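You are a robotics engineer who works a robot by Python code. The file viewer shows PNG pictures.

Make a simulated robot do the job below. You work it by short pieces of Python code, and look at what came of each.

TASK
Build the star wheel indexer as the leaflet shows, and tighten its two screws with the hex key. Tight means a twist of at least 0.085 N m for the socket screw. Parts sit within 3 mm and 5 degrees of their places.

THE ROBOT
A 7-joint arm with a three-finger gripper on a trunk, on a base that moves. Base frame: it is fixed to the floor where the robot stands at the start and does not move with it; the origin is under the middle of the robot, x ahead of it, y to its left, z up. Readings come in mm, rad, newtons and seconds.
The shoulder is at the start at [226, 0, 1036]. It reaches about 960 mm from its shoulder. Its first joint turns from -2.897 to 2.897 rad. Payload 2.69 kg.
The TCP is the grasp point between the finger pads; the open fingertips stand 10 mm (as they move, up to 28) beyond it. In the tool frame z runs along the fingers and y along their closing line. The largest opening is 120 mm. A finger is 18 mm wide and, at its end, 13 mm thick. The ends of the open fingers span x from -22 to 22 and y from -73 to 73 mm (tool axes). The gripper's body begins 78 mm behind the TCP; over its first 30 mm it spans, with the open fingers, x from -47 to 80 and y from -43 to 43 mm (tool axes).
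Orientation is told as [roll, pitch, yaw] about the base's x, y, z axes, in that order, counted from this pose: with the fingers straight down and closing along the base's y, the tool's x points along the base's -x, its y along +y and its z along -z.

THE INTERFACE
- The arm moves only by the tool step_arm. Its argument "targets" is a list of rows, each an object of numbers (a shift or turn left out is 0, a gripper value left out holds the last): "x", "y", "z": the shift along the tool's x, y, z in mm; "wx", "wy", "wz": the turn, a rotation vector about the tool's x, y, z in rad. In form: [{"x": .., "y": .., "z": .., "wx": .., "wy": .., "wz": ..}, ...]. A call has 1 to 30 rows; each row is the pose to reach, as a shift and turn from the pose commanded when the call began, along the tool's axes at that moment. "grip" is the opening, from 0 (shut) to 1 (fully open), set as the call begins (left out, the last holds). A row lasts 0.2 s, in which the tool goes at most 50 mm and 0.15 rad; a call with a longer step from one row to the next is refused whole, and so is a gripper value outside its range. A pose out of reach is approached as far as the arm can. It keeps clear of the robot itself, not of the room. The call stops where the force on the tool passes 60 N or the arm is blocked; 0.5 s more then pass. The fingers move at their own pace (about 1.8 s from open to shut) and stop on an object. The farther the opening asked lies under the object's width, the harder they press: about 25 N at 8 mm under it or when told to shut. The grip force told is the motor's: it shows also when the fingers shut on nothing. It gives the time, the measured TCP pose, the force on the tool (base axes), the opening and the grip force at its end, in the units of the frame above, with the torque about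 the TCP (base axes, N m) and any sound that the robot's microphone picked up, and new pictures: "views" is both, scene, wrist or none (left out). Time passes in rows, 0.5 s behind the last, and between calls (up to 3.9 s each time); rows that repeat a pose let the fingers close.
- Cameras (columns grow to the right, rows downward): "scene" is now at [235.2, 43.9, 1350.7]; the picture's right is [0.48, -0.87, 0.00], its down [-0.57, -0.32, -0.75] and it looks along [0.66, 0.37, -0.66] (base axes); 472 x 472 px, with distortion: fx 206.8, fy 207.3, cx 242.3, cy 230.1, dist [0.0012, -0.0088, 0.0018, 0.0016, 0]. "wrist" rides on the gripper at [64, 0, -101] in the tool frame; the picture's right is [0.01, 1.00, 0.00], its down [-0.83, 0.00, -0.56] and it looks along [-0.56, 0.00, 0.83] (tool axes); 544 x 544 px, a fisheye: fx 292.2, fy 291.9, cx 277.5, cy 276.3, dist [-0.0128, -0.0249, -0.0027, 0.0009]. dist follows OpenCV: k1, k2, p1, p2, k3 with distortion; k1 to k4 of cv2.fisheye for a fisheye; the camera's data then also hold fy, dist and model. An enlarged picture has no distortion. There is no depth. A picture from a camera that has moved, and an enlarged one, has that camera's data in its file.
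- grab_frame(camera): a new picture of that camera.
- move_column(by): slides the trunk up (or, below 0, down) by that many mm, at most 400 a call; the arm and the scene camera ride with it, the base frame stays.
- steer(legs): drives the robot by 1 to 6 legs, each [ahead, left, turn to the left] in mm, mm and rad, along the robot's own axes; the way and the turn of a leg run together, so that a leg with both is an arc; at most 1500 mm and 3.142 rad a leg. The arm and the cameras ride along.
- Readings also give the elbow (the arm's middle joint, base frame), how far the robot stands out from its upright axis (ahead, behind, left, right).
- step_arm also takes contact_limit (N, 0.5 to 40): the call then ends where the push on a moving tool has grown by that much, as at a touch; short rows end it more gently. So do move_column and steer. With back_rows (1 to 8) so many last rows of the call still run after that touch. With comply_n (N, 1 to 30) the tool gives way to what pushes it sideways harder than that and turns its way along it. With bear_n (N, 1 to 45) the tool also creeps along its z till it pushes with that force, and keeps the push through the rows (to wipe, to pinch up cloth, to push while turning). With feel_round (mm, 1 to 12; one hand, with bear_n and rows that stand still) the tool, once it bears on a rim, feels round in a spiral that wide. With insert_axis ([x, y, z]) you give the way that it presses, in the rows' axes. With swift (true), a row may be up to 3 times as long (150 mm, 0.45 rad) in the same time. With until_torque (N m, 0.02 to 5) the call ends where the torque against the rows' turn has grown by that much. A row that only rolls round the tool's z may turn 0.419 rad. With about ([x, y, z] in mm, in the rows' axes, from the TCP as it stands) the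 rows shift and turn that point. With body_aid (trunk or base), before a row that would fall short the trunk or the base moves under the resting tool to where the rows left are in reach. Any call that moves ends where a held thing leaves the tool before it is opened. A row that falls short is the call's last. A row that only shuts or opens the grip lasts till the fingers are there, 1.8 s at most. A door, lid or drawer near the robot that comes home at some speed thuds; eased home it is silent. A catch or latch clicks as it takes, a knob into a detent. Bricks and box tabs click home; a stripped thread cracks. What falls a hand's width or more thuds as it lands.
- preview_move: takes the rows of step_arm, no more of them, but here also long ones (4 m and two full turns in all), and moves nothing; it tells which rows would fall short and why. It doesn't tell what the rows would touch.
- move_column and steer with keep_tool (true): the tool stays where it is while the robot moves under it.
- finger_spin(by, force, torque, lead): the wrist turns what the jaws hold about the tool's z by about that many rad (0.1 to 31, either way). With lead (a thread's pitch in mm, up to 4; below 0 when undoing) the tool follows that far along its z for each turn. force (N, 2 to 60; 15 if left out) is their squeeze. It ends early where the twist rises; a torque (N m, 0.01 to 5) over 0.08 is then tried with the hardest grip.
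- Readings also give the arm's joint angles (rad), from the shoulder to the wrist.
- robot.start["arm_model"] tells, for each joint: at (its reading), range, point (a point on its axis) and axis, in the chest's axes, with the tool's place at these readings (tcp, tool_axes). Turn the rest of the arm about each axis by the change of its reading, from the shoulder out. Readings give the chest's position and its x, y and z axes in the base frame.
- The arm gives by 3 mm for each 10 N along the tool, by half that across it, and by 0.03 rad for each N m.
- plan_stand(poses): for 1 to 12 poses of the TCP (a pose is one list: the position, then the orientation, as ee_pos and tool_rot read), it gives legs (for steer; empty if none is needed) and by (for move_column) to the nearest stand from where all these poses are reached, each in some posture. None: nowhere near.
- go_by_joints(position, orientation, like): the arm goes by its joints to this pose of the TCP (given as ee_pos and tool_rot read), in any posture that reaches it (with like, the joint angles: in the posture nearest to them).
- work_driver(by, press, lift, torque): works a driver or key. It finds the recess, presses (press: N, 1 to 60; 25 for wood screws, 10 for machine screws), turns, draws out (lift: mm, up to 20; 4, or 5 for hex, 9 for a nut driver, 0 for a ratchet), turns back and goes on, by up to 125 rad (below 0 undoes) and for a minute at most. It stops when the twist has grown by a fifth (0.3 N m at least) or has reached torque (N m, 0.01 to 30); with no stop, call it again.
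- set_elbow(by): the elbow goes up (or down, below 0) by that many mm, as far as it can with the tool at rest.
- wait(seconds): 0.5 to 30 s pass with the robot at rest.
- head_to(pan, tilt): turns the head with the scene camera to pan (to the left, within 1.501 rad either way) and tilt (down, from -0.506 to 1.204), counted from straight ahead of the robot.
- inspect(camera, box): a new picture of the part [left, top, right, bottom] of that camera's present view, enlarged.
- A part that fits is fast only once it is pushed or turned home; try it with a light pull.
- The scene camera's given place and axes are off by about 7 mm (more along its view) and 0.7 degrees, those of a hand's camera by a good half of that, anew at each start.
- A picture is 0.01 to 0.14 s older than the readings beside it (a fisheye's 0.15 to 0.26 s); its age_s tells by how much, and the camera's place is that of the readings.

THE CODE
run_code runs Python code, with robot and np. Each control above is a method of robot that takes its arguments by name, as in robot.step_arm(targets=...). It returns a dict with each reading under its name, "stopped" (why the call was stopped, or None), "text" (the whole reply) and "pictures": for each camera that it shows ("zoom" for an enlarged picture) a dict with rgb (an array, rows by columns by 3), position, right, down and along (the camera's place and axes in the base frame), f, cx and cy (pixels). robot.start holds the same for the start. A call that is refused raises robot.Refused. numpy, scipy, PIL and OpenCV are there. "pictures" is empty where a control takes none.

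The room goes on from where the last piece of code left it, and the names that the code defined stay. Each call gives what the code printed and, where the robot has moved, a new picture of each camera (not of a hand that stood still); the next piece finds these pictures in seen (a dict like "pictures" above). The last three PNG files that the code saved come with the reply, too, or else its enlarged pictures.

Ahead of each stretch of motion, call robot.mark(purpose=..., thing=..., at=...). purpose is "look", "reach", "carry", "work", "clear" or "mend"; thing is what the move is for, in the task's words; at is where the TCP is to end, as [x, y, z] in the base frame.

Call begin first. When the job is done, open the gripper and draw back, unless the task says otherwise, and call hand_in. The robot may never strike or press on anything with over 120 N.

Request:
begin()

```text
The code runs in /workdir/runs/start0.
time_s: 0.0
ee_pos: [211.3, 430.9, 1068.5]
tool_rot: [0.0, 0.0, -0.002]
force: [-0.4, -0.1, 0.4]
ft_torque: [-0.02, -0.01, 0.01]
width: 119.8
gripper_force: 0.1
joint angles: [-0.595, 1.99, -1.18, 1.784, -1.061, 1.827, -0.609]
elbow: [477.3, 207.1, 1193.5]
trunk travel left (down, up): [-613.0, 0.0]
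robot x, y, heading: [1.9, 0.4, 0.002]
stands out: [545.0, 306.0, 512.0, 306.0]
chest position: [126.5, -0.8, 1036.7]
chest axes: [[1.0, 0.0, 0.0], [0.0, 1.0, 0.0], [0.0, 0.0, 1.0]]
head pan, tilt: [0.506, 0.716]
at 0 s; pictures: scene, wrist
```

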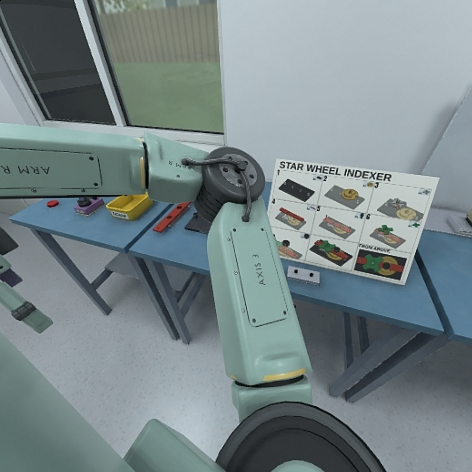

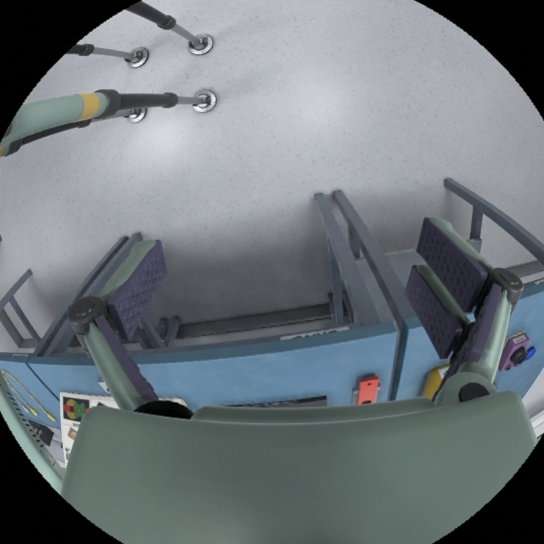

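```python
import numpy as np, cv2
from PIL import Image
print(robot.start.keys())
for k,v in robot.start.items():
    if k not in('pictures','text'): print(k, v)
def save(p,name,scale=1):
    im=Image.fromarray(np.asarray(p['rgb']).astype(np.uint8))
    if scale!=1: im=im.resize((int(im.width*scale),int(im.height*scale)),Image.LANCZOS)
    im.save(name)
r=robot.inspect(camera='scene',box=[265,145,445,325])
p=r['pictures']['zoom']; print({k:v for k,v in p.items() if k!='rgb'}, p['rgb'].shape)
save(p,'leaf.png')
```

```text
dict_keys(['stopped', 'text', 'time_s', 'ee_pos', 'tool_rot', 'force', 'ft_torque', 'width', 'gripper_force', 'joint angles', 'elbow', 'trunk travel left (down, up)', 'robot x, y, heading', 'stands out', 'chest position', 'chest axes', 'head pan, tilt', 'pictures', 'arm_model'])
stopped None
time_s 0.0
ee_pos [211.3, 430.9, 1068.5]
tool_rot [0.0, 0.0, -0.002]
force [-0.4, -0.1, 0.4]
ft_torque [-0.02, -0.01, 0.01]
width 119.8
gripper_force 0.1
joint angles [-0.595, 1.99, -1.18, 1.784, -1.061, 1.827, -0.609]
elbow [477.3, 207.1, 1193.5]
trunk travel left (down, up) [-613.0, 0.0]
robot x, y, heading [1.9, 0.4, 0.002]
stands out [545.0, 306.0, 512.0, 306.0]
chest position [126.5, -0.8, 1036.7]
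chest axes [[1.0, 0.0, 0.0], [0.0, 1.0, 0.0], [0.0, 0.0, 1.0]]
head pan, tilt [0.506, 0.716]
arm_model {'at': [-0.59498, 1.99055, -1.17914, 1.78442, -1.06081, 1.82771, -0.60912], 'range': [[-2.86234, 2.86234], [-1.15192, 2.16421], [-2.56563, 2.56563], [0.03491, 2.56563], [-2.86234, 2.86234], [-2.00713, 2.00713], [-3.00197, 3.00197]], 'point': [[100.0, 0.0, 100.0], [100.0, 0.0, 0.0], [181.7, 55.3, 44.0], [349.4, 208.2, 159.0], [279.4, 294.8, 205.0], [85.4, 430.5, 267.2], [85.4, 430.5, 197.2]], 'axis': [[0.0, 0.0, -1.0], [0.5605, -0.8282, 0.0], [0.7563, 0.5119, 0.4075], [-0.0979, -0.5273, 0.844], [-0.7925, 0.5543, 0.2544], [-0.5731, -0.8195, 0.0], [-0.0003, 0.0002, -1.0]], 'slides': [False, False, False, False, False, False, False], 'tcp': [85.3, 430.5, 31.8], 'tool_axes': [[-1.0, 0.0013, 0.0003], [0.0013, 1.0, 0.0002], [-0.0003, 0.0002, -1.0]]}
{'position': array([ 235.2,   43.9, 1350.7]), 'right': array([ 0.4849, -0.8746,  0.    ]), 'down': array([-0.5735, -0.318 , -0.7549]), 'along': array([ 0.6603,  0.366 , -0.6558]), 'f': 537.9, 'cx': -58.9, 'cy': 224.6, 'age_s': 0.045} (472, 472, 3)
at 0 s; pictures: leaf.png
```

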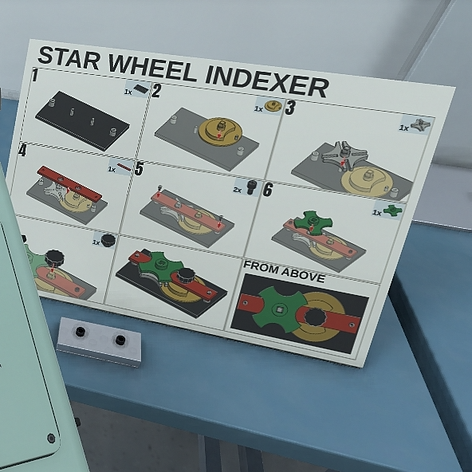

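```python
def zoom(cam,box):
    return robot.inspect(camera=cam,box=[int(round(b)) for b in box])['pictures']['zoom']
def mosaic(ps,cols,name,scale=1):
    ims=[np.asarray(p['rgb'] if isinstance(p,dict) else p).astype(np.uint8) for p in ps]
    h=max(i.shape[0] for i in ims); w=max(i.shape[1] for i in ims)
    rows=(len(ims)+cols-1)//cols
    M=np.zeros((rows*h,cols*w,3),np.uint8)
    for k,i in enumerate(ims):
        M[(k//cols)*h:(k//cols)*h+i.shape[0],(k%cols)*w:(k%cols)*w+i.shape[1]]=i
    im=Image.fromarray(M)
    if scale!=1: im=im.resize((int(im.width*scale),int(im.height*scale)),Image.LANCZOS)
    im.save(name)
cs=[(297,186),(344,194),(401,203),(292,214),(338,226),(392,238),(286,245),(331,253),(382,266)]
ps=[zoom('scene',[c[0]-30,c[1]-30,c[0]+30,c[1]+30]) for c in cs]
mosaic(ps[:4],2,'l1.png',1.3); mosaic(ps[4:8],2,'l2.png',1.3); save(ps[8],'l3.png',1.6)
```

```text
at 0 s; pictures: l1.png, l2.png, l3.png
```

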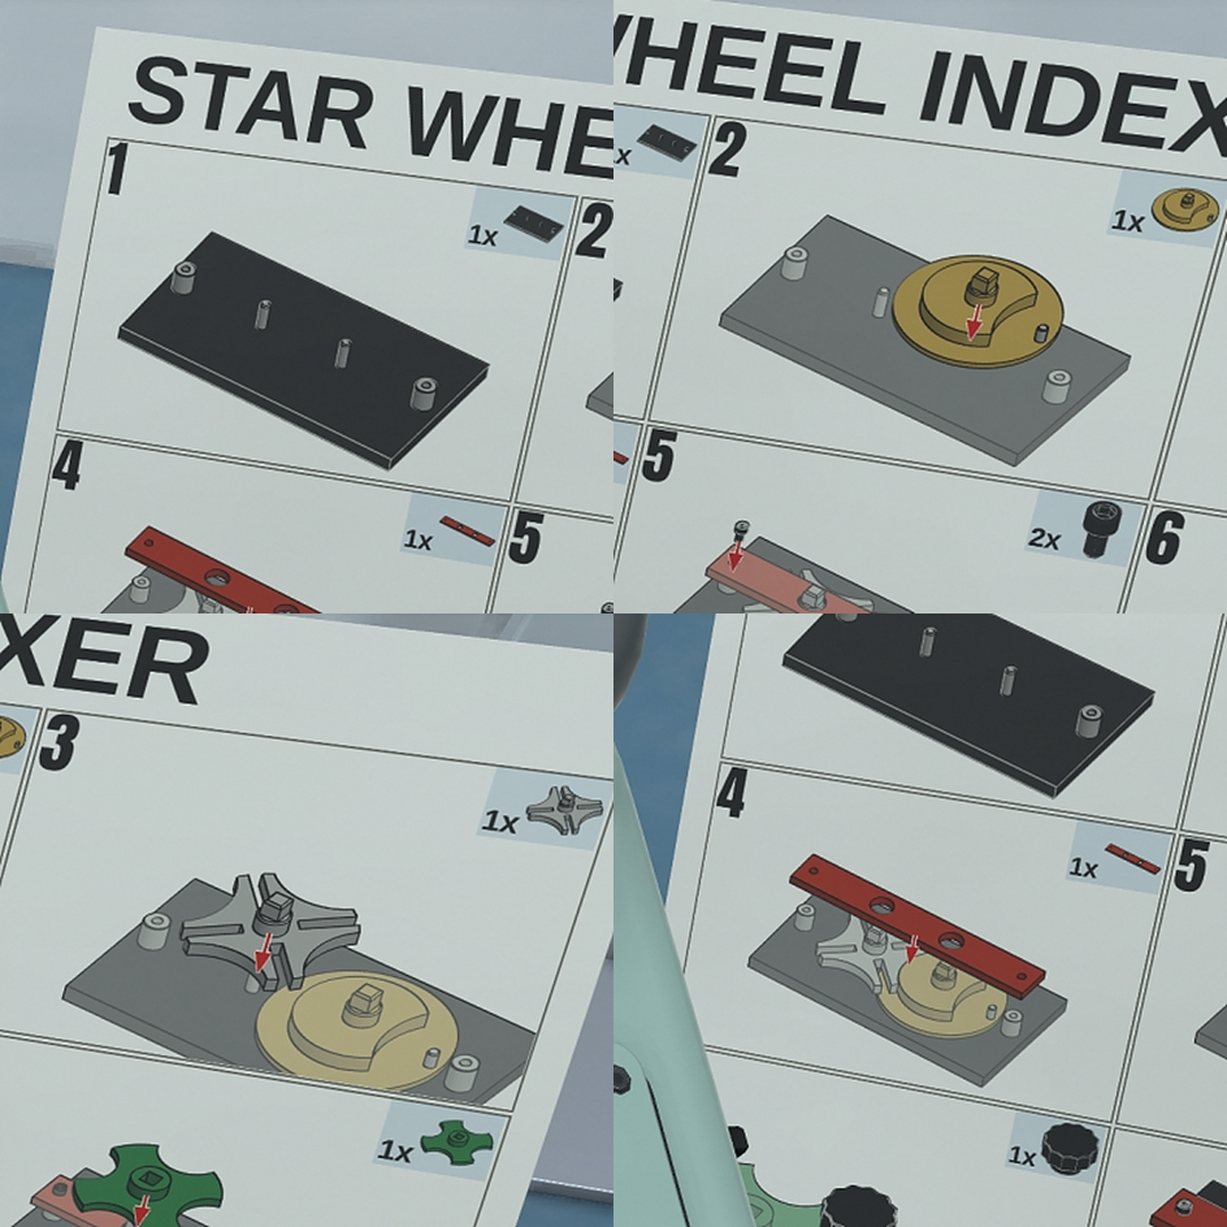

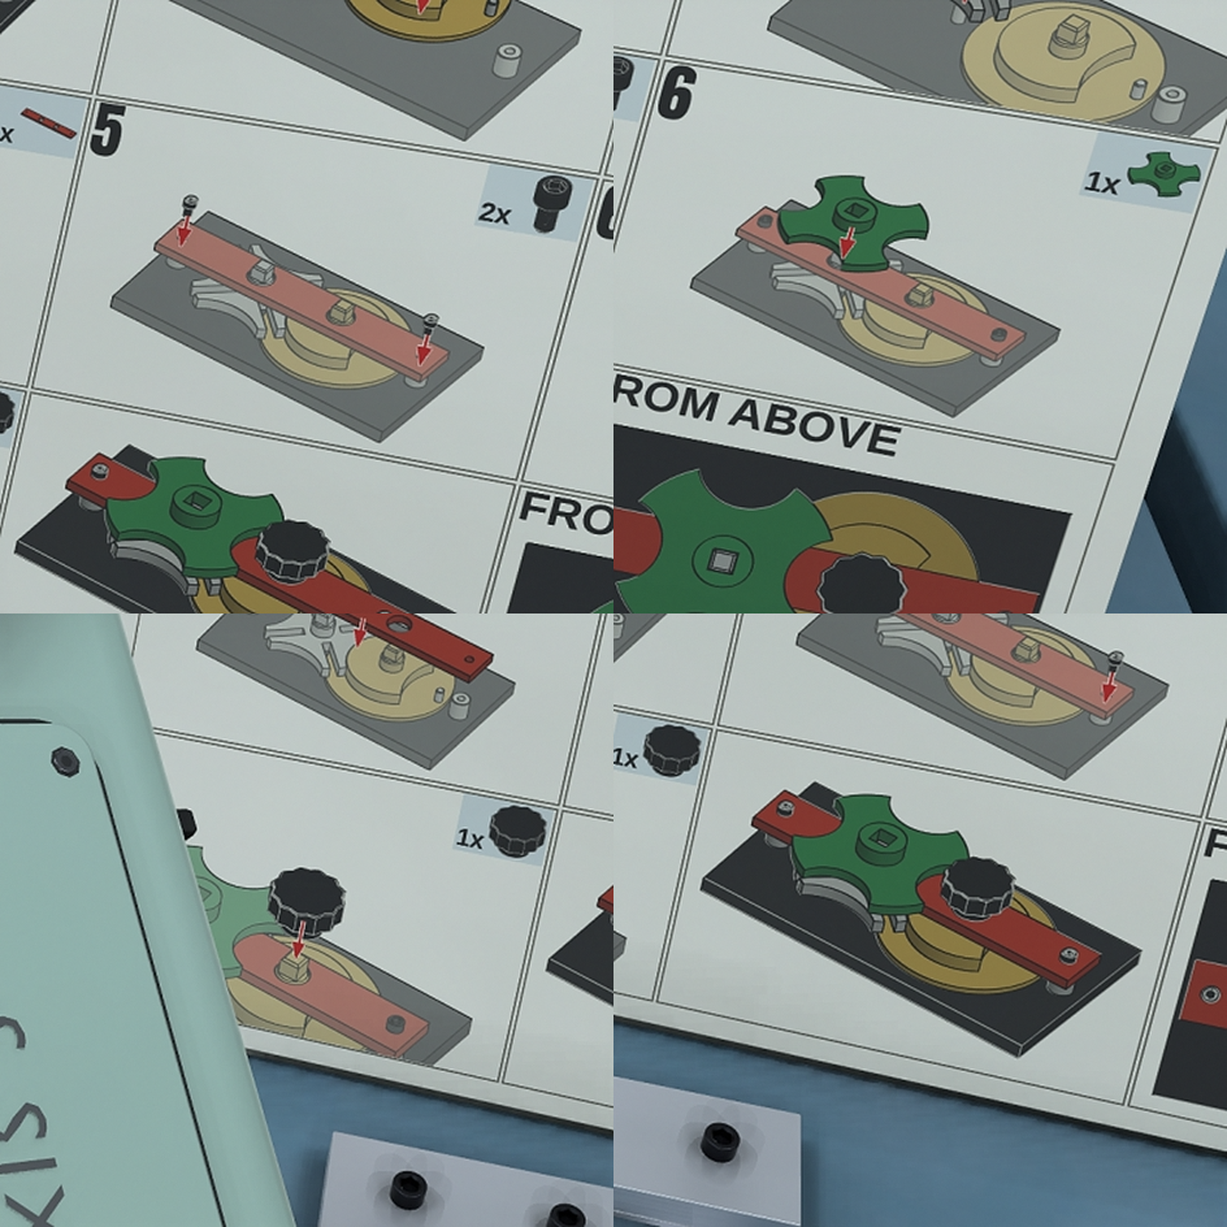

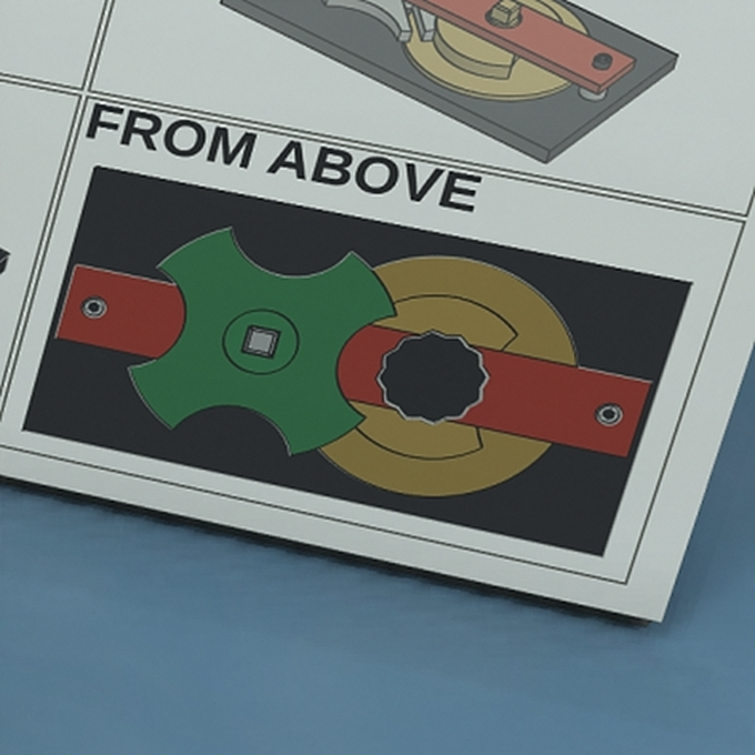

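```python
a=zoom('scene',[20,150,140,270]); b=zoom('scene',[120,160,240,280]); c=zoom('scene',[270,240,350,320]); d=zoom('scene',[70,185,150,265])
mosaic([a,b,c,d],2,'t.png',1.3)
w=robot.grab_frame(camera='wrist')['pictures']['wrist']
print({k:v for k,v in w.items() if k!='rgb'})
e=zoom('wrist',[330,290,540,500]); f=zoom('wrist',[180,300,390,510]); g=zoom('wrist',[0,300,210,510])
mosaic([e,f,g],2,'w.png',1.2)
```

```text
{'position': array([ 147.8,  429.4, 1169.9]), 'right': array([-3.6e-03,  1.0e+00,  1.0e-04]), 'down': array([0.832 , 0.003 , 0.5549]), 'along': array([ 0.5549,  0.0021, -0.832 ]), 'f': 292.2, 'cx': 277.5, 'cy': 276.3, 'fy': 291.9, 'dist': array([-0.0128, -0.0249, -0.0027,  0.0009]), 'model': 'fisheye', 'age_s': 0.197}
at 0 s; pictures: t.png, w.png
```

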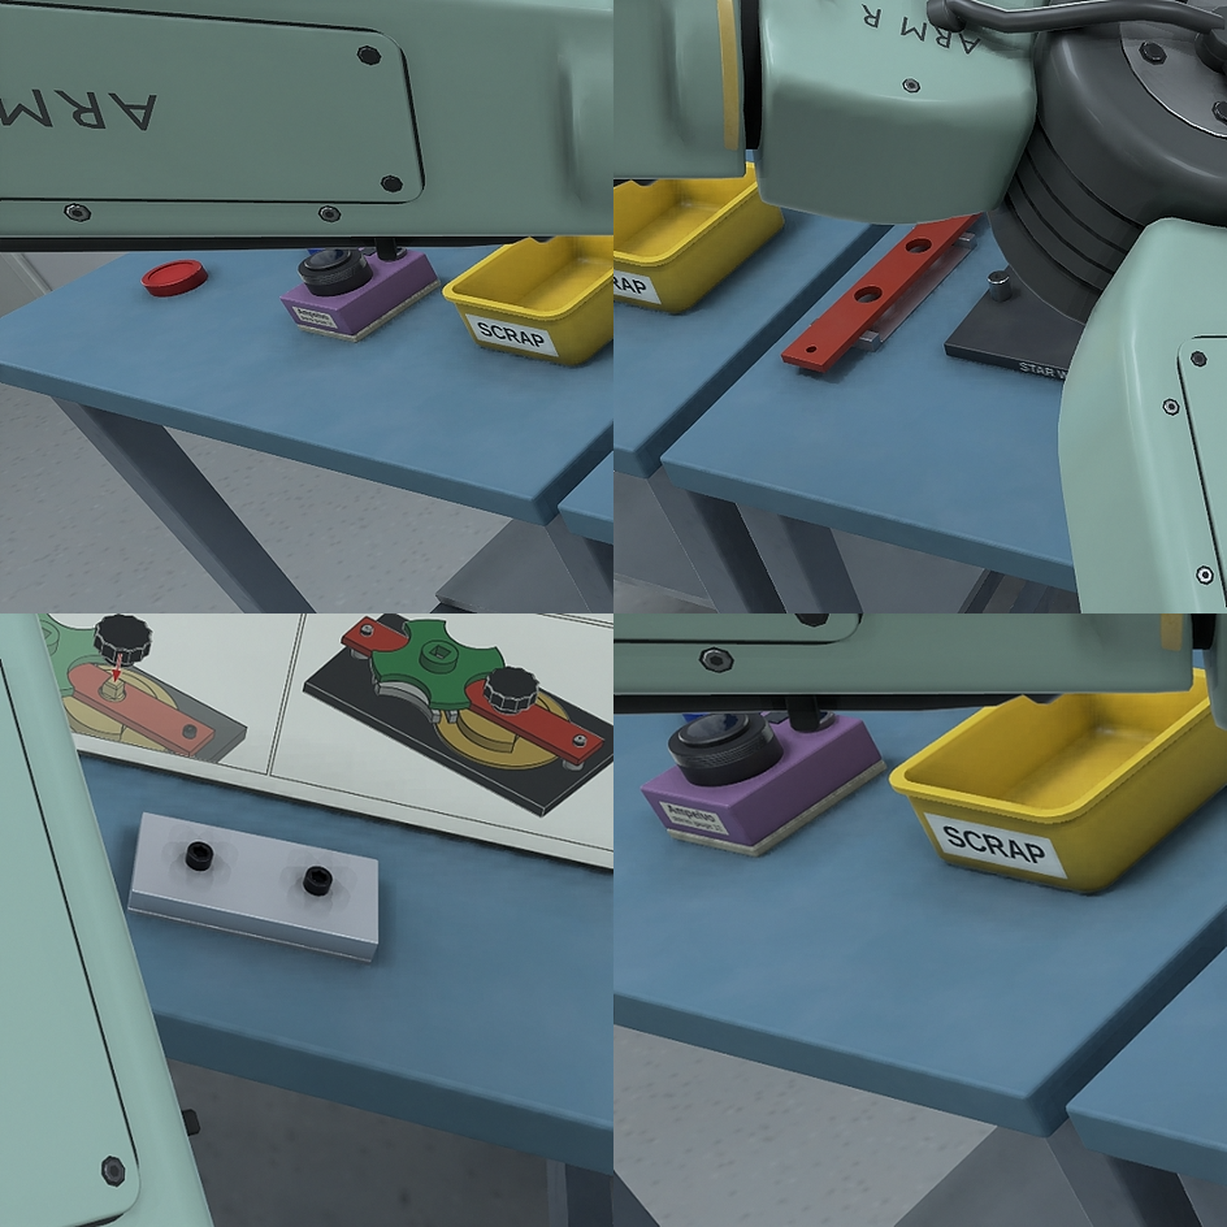

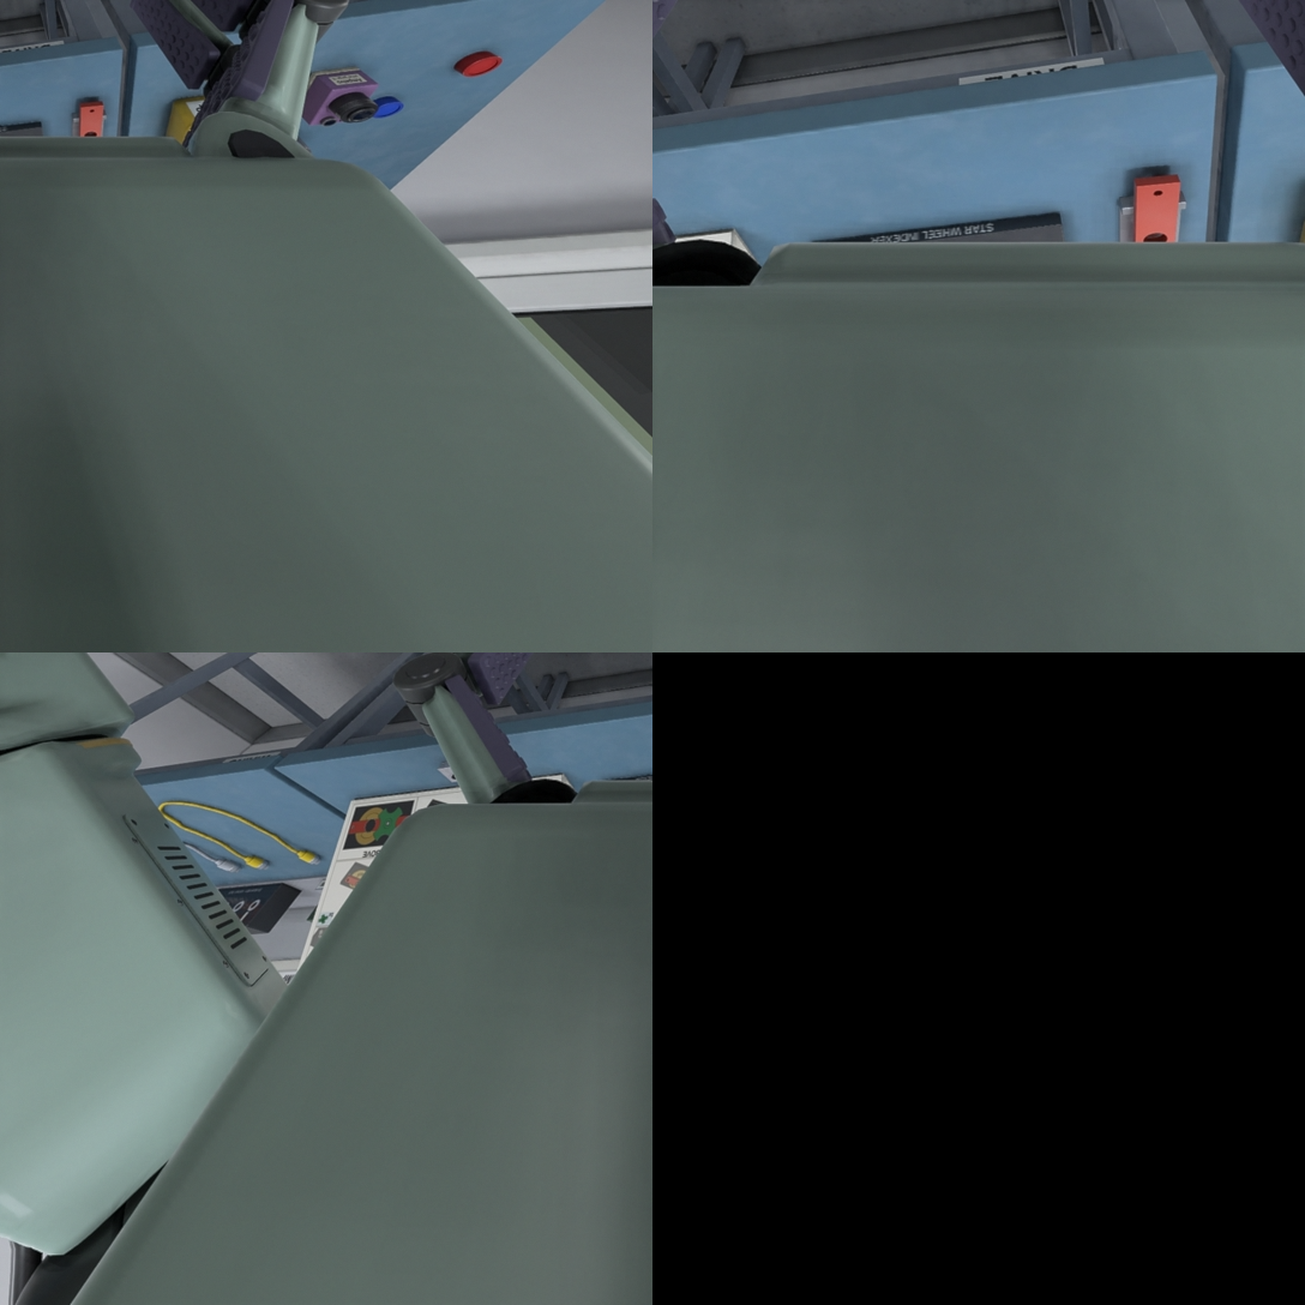

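```python
from scipy.spatial.transform import Rotation as Rot
from scipy.optimize import least_squares
def camR(p):
    R=np.array([p['right'],p['down'],p['along']],float).T
    U,S,Vt=np.linalg.svd(R); return U@Vt
def ray(p,u,v):
    f=p['f']; fy=p.get('fy',f)
    if 'dist' in p and p.get('dist') is not None:
        K=np.array([[f,0,p['cx']],[0,fy,p['cy']],[0,0,1.]])
        pt=np.array([[[u,v]]],float)
        if p.get('model')=='fisheye':
            xd=(u-p['cx'])/f; yd=(v-p['cy'])/fy; td=np.hypot(xd,yd); k=p['dist']; t=td
            for _ in range(30):
                g=t*(1+k[0]*t**2+k[1]*t**4+k[2]*t**6+k[3]*t**8)-td
                dg=1+3*k[0]*t**2+5*k[1]*t**4+7*k[2]*t**6+9*k[3]*t**8
                t-=g/dg
            s=np.sin(t)/max(td,1e-12)
            d=np.array([xd*s,yd*s,np.cos(t)])
        else:
            n=cv2.undistortPoints(pt,K,np.array(p['dist'],float))[0,0]; d=np.array([n[0],n[1],1])
    else:
        d=np.array([(u-p['cx'])/f,(v-p['cy'])/fy,1.])
    d=camR(p)@d
    return np.array(p['position'],float),d/np.linalg.norm(d)
def proj(p,X):
    X=np.atleast_2d(np.array(X,float)); c=(X-np.array(p['position']))@camR(p)
    f=p['f']; fy=p.get('fy',f)
    if 'dist' in p and p.get('dist') is not None:
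        k=p['dist']
        if p.get('model')=='fisheye':
            r=np.hypot(c[:,0],c[:,1]); t=np.arctan2(r,c[:,2]); td=t*(1+k[0]*t**2+k[1]*t**4+k[2]*t**6+k[3]*t**8)
            x=c[:,0]/np.maximum(r,1e-9)*td; y=c[:,1]/np.maximum(r,1e-9)*td
        else:
            x0=c[:,0]/c[:,2]; y0=c[:,1]/c[:,2]; r2=x0**2+y0**2
            a=1+k[0]*r2+k[1]*r2**2+k[4]*r2**3
            x=x0*a+2*k[2]*x0*y0+k[3]*(r2+2*x0**2); y=y0*a+k[2]*(r2+2*y0**2)+2*k[3]*x0*y0
    else:
        x=c[:,0]/c[:,2]; y=c[:,1]/c[:,2]
    return np.stack([f*x+p['cx'],fy*y+p['cy']],1)
def onz(p,u,v,z):
    o,d=ray(p,u,v); return o+d*(z-o[2])/d[2]
def tri(obs):
    A=np.zeros((3,3)); b=np.zeros(3); L=[]
    for p,u,v in obs:
        o,d=ray(p,u,v); M=np.eye(3)-np.outer(d,d); A+=M; b+=M@o; L.append((o,M))
    X=np.linalg.solve(A,b)
    return X,[round(float(np.linalg.norm(M@(X-o))),2) for o,M in L]
np.set_printoptions(precision=2,suppress=True)
print(b['rgb'].shape,f['rgb'].shape)
# bridge near hole
print(tri([(b,(811-613.6)/1.3,349/1.3),(f,(1158-652.8)/1.2,193/1.2)]))
# base plate corner top
print(tri([(b,(946-613.6)/1.3,343/1.3),(f,(1061-652.8)/1.2,224/1.2)]))
# table corner top
print(tri([(b,(662-613.6)/1.3,459/1.3),(f,(1217-652.8)/1.2,73/1.2)]))
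S0=robot.start['pictures']['scene']
for z in (720,740,760):
    print(z,[onz(S0,*q,z) for q in [(128,249),(443,331),(303,274),(290,261),(405,284),(420,231)]])
```

```text
(472, 472, 3) (544, 544, 3)
(array([596.18, 601.96, 858.2 ]), [5.37, 5.37])
(array([655.62, 527.61, 850.  ]), [4.93, 4.93])
(array([482.33, 633.89, 830.83]), [5.31, 5.31])
720 [array([530.76, 759.57, 720.  ]), array([ 760.76, -351.18,  720.  ]), array([762.17,  77.  , 720.  ]), array([799.01, 140.28, 720.  ]), array([ 896.77, -254.94,  720.  ]), array([1265.62, -326.33,  720.  ])]
740 [array([521.39, 736.87, 740.  ]), array([ 744.09, -338.65,  740.  ]), array([745.46,  75.95, 740.  ]), array([781.13, 137.22, 740.  ]), array([ 875.79, -245.47,  740.  ]), array([1232.95, -314.59,  740.  ])]
760 [array([512.01, 714.18, 760.  ]), array([ 727.43, -326.12,  760.  ]), array([728.75,  74.9 , 760.  ]), array([763.25, 134.17, 760.  ]), array([ 854.82, -235.99,  760.  ]), array([1200.27, -302.85,  760.  ])]
at 0 s; pictures: none, as the robot has not moved
```

```python
for z in (835,):
    for n,q in dict(cornerL=(128,249),cornerR=(443,331),screws=(303,274),leafR=(405,284),backR=(420,231),edge2=(300,293)).items():
        print(n,onz(S0,*q,z))
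for n,q in dict(a=(662,459),b=(1070,560),pl=(946,356),pl2=(1062,379)).items():
    print(n,onz(b,(q[0]-613.6)/1.3,q[1]/1.3,835))
for n,q in dict(e1=(150,1010),e2=(613,1140),s1=(199,851),s2=(318,877),bl=(128,912),br=(374,964),lf1=(75,757),lf2=(613,875)).items():
    print(n,onz(c,q[0]/1.3,(q[1]-613.6)/1.3,835), onz(c,q[0]/1.3,(q[1]-613.6)/1.3,860))
print(robot.start['text'])
```

```text
cornerL [476.87 629.08 835.  ]
cornerR [ 664.93 -279.14  835.  ]
screws [666.08  70.96 835.  ]
leafR [ 776.14 -200.45  835.  ]
backR [1077.74 -258.82  835.  ]
edge2 [597.78  59.36 835.  ]
a [476.13 622.18 835.  ]
b [540.1  331.12 835.  ]
pl [651.21 525.72 835.  ]
pl2 [672.49 434.16 835.  ]
e1 [587.65  86.37 835.  ] [570.56  84.31 860.  ]
e2 [616.23 -70.34 835.  ] [597.76 -64.8  860.  ]
s1 [667.2   93.47 835.  ] [646.26  91.07 860.  ]
s2 [677.68  48.04 835.  ] [656.23  47.84 860.  ]
bl [625.11 108.39 835.  ] [606.21 105.26 860.  ]
br [647.74  18.83 835.  ] [627.74  20.04 860.  ]
lf1 [689.96 155.54 835.  ] [667.91 150.13 860.  ]
lf2 [735.61 -54.43 835.  ] [711.35 -49.67 860.  ]
time_s: 0.0
ee_pos: [211.3, 430.9, 1068.5]
tool_rot: [0.0, 0.0, -0.002]
force: [-0.4, -0.1, 0.4]
ft_torque: [-0.02, -0.01, 0.01]
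width: 119.8
gripper_force: 0.1
joint angles: [-0.595, 1.99, -1.18, 1.784, -1.061, 1.827, -0.609]
elbow: [477.3, 207.1, 1193.5]
trunk travel left (down, up): [-613.0, 0.0]
robot x, y, heading: [1.9, 0.4, 0.002]
stands out: [545.0, 306.0, 512.0, 306.0]
chest position: [126.5, -0.8, 1036.7]
chest axes: [[1.0, 0.0, 0.0], [0.0, 1.0, 0.0], [0.0, 0.0, 1.0]]
head pan, tilt: [0.506, 0.716]
at 0 s; pictures: none, as the robot has not moved
```

```python
robot.mark(purpose='reach',thing='star wheel indexer parts on the table',at=[200,686,1068])
r=robot.steer(legs=[[104,212,0.204]])
print(r['text'])
S1=r['pictures']['scene']
```

```text
time_s: 2.1
ee_pos: [199.7, 685.9, 1068.4]
tool_rot: [-0.003, -0.001, 0.206]
force: [1.3, 1.3, -0.6]
ft_torque: [-0.06, 0.02, -0.02]
width: 119.8
gripper_force: 0.1
joint angles: [-0.595, 1.991, -1.18, 1.784, -1.059, 1.829, -0.609]
elbow: [502.3, 522.5, 1195.7]
trunk travel left (down, up): [-613.0, 0.0]
robot x, y, heading: [80.1, 220.8, 0.208]
stands out: [546.0, 306.0, 513.0, 306.0]
chest position: [204.8, 248.1, 1035.4]
chest axes: [[0.979, 0.2038, -0.0006], [-0.2038, 0.979, -0.0014], [0.0003, 0.0015, 1.0]]
head pan, tilt: [0.506, 0.716]
at 2 s; pictures: scene, wrist
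```

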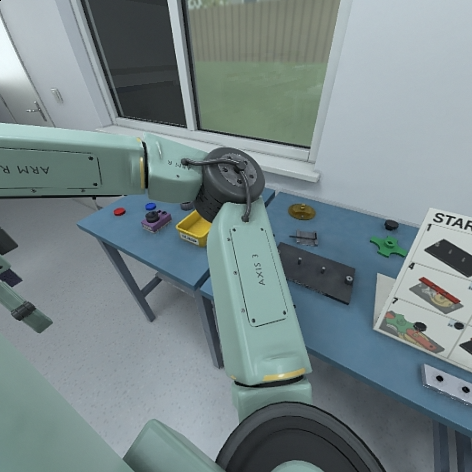

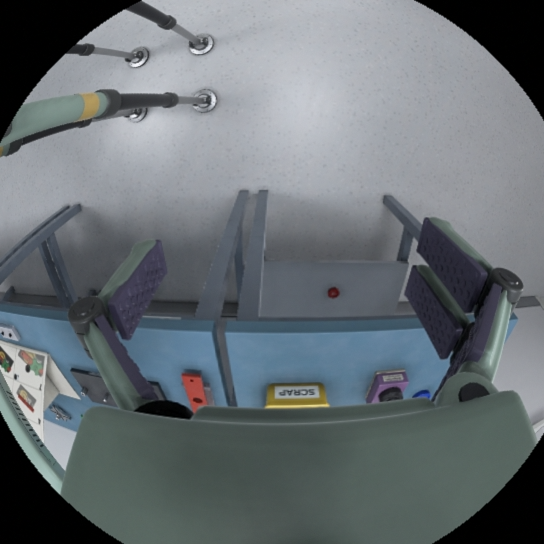

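```python
zA=[zoom('scene',[270,185,350,265]),zoom('scene',[275,232,360,317]),zoom('scene',[355,205,435,285]),zoom('scene',[392,330,472,410])]
robot.mark(purpose='look',thing='parts and hex key on the table',at=[200,686,1068])
r=robot.head_to(pan=0.0,tilt=0.8)
S2=r['pictures']['scene']; print({k:v for k,v in S2.items() if k!='rgb'})
mosaic(zA,2,'a.png',1.3)
save(S2,'s2.png',2)
```

```text
{'position': array([ 318.2,  270.5, 1343.3]), 'right': array([ 0.2 , -0.98,  0.  ]), 'down': array([-0.7 , -0.15, -0.7 ]), 'along': array([ 0.68,  0.14, -0.72]), 'f': 206.8, 'cx': 242.3, 'cy': 230.1, 'fy': 207.3, 'dist': array([ 0.  , -0.01,  0.  ,  0.  ,  0.  ]), 'model': 'radial', 'age_s': 0.035}
at 3 s; pictures: scene, wrist, a.png, s2.png
```

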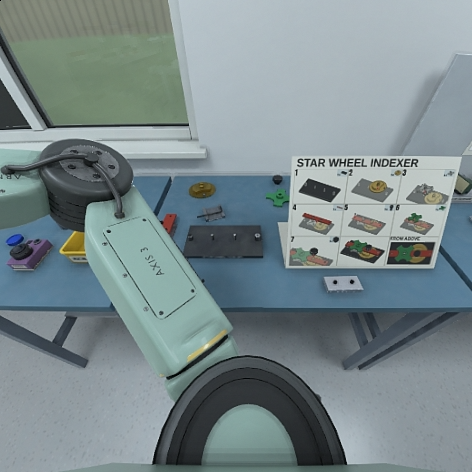

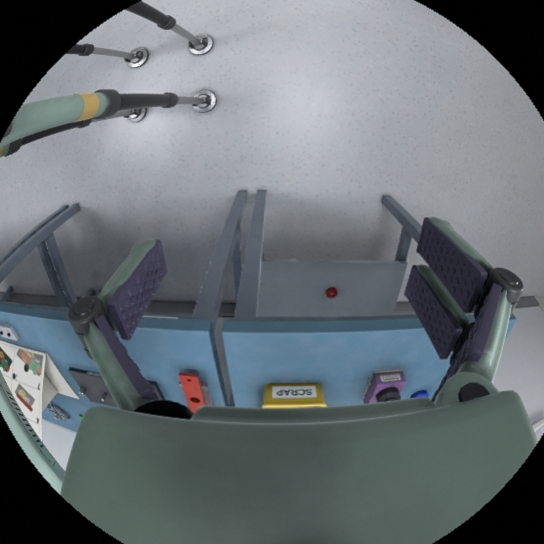

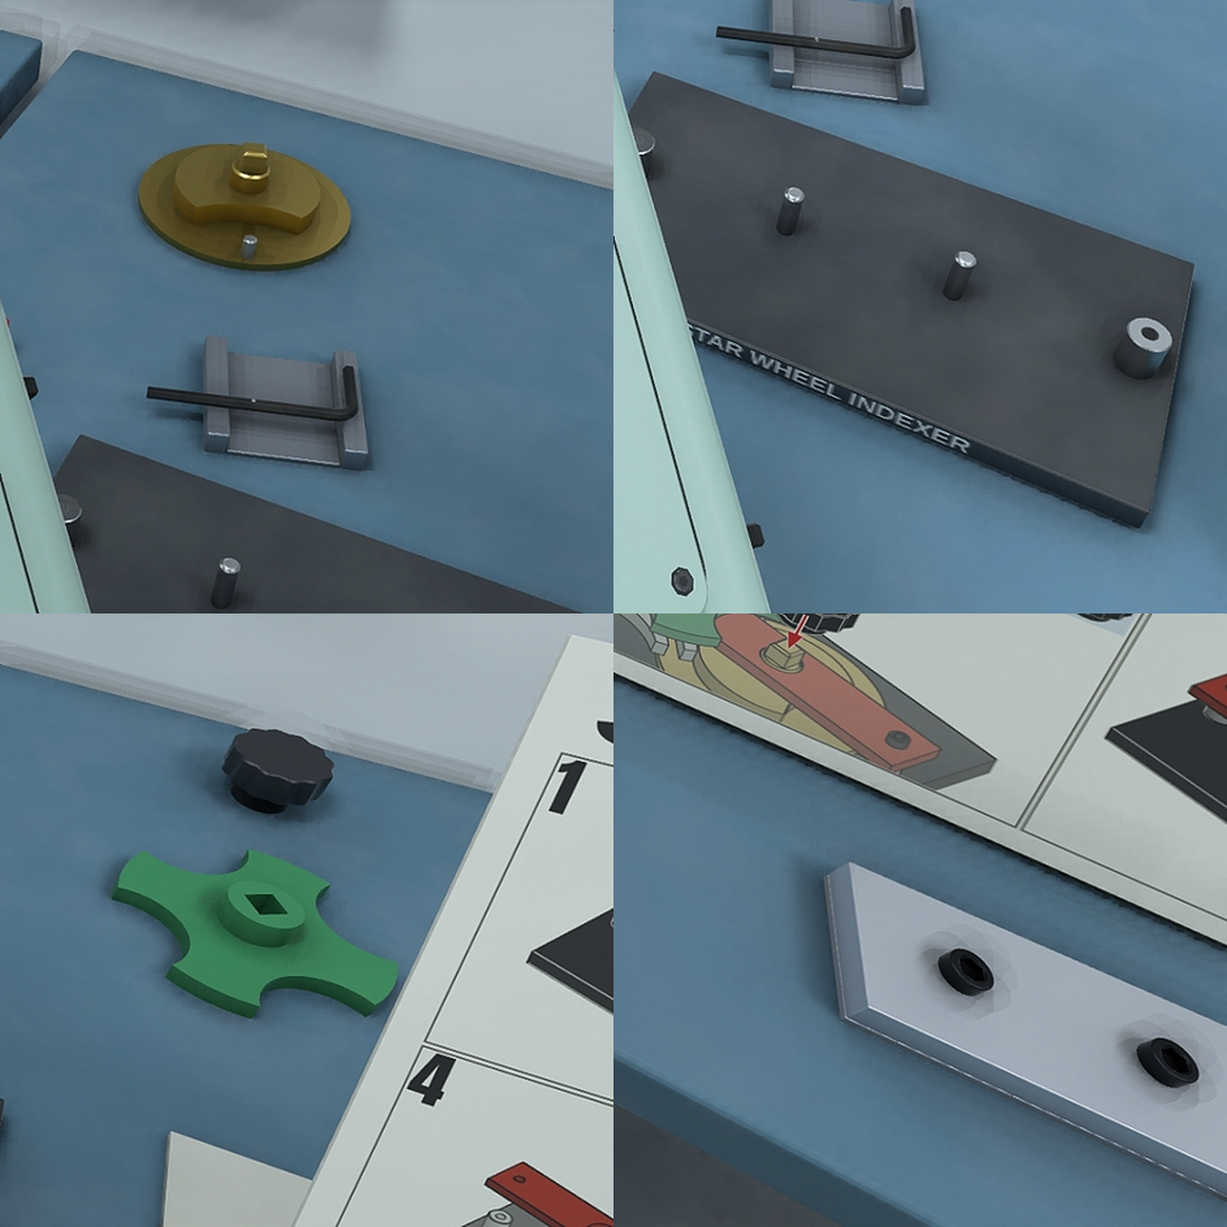

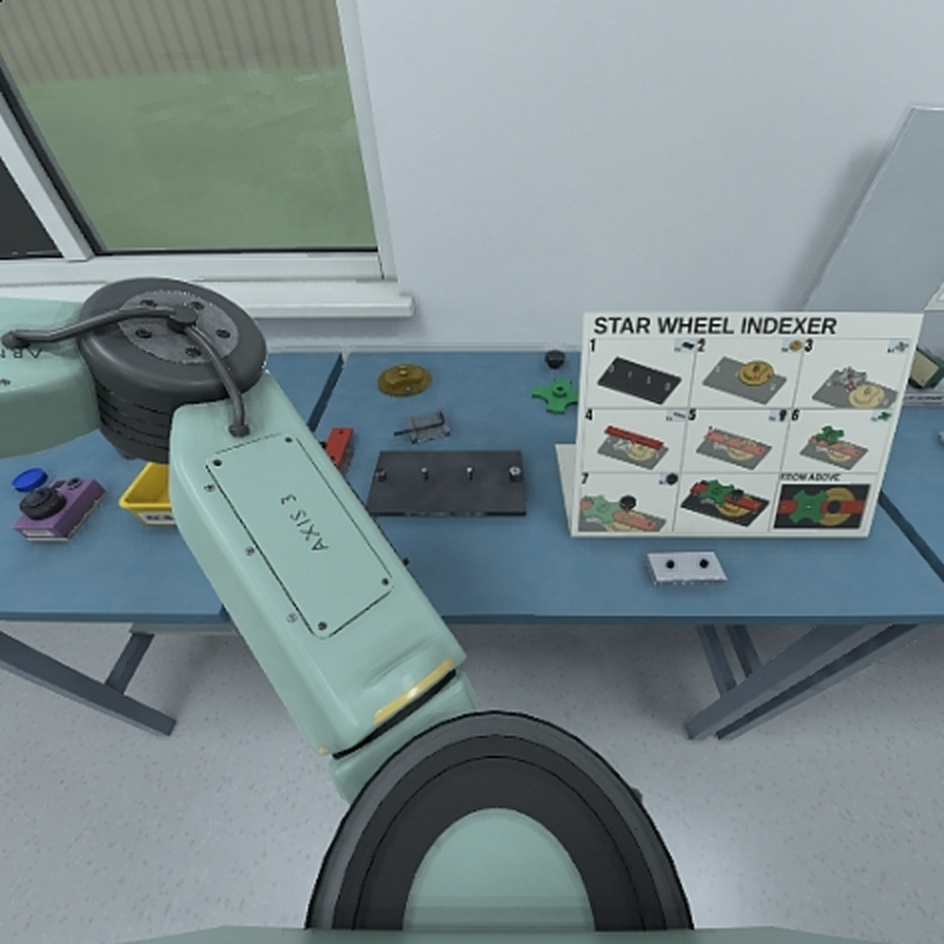

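```python
zw=[zoom('wrist',[15,360,115,460]),zoom('wrist',[0,290,150,440]),zoom('wrist',[130,330,250,450]),zoom('wrist',[250,230,430,410])]
mosaic(zw,2,'w.png',1.2)
zB=[zoom('scene',[175,170,240,235]),zoom('scene',[178,195,268,285]),zoom('scene',[250,165,310,225]),zoom('scene',[312,253,372,313])]
mosaic(zB,2,'b.png',1.3)
save(zoom('scene',[282,150,472,340]),'c.png',2)
```

```text
at 3 s; pictures: w.png, b.png, c.png
```

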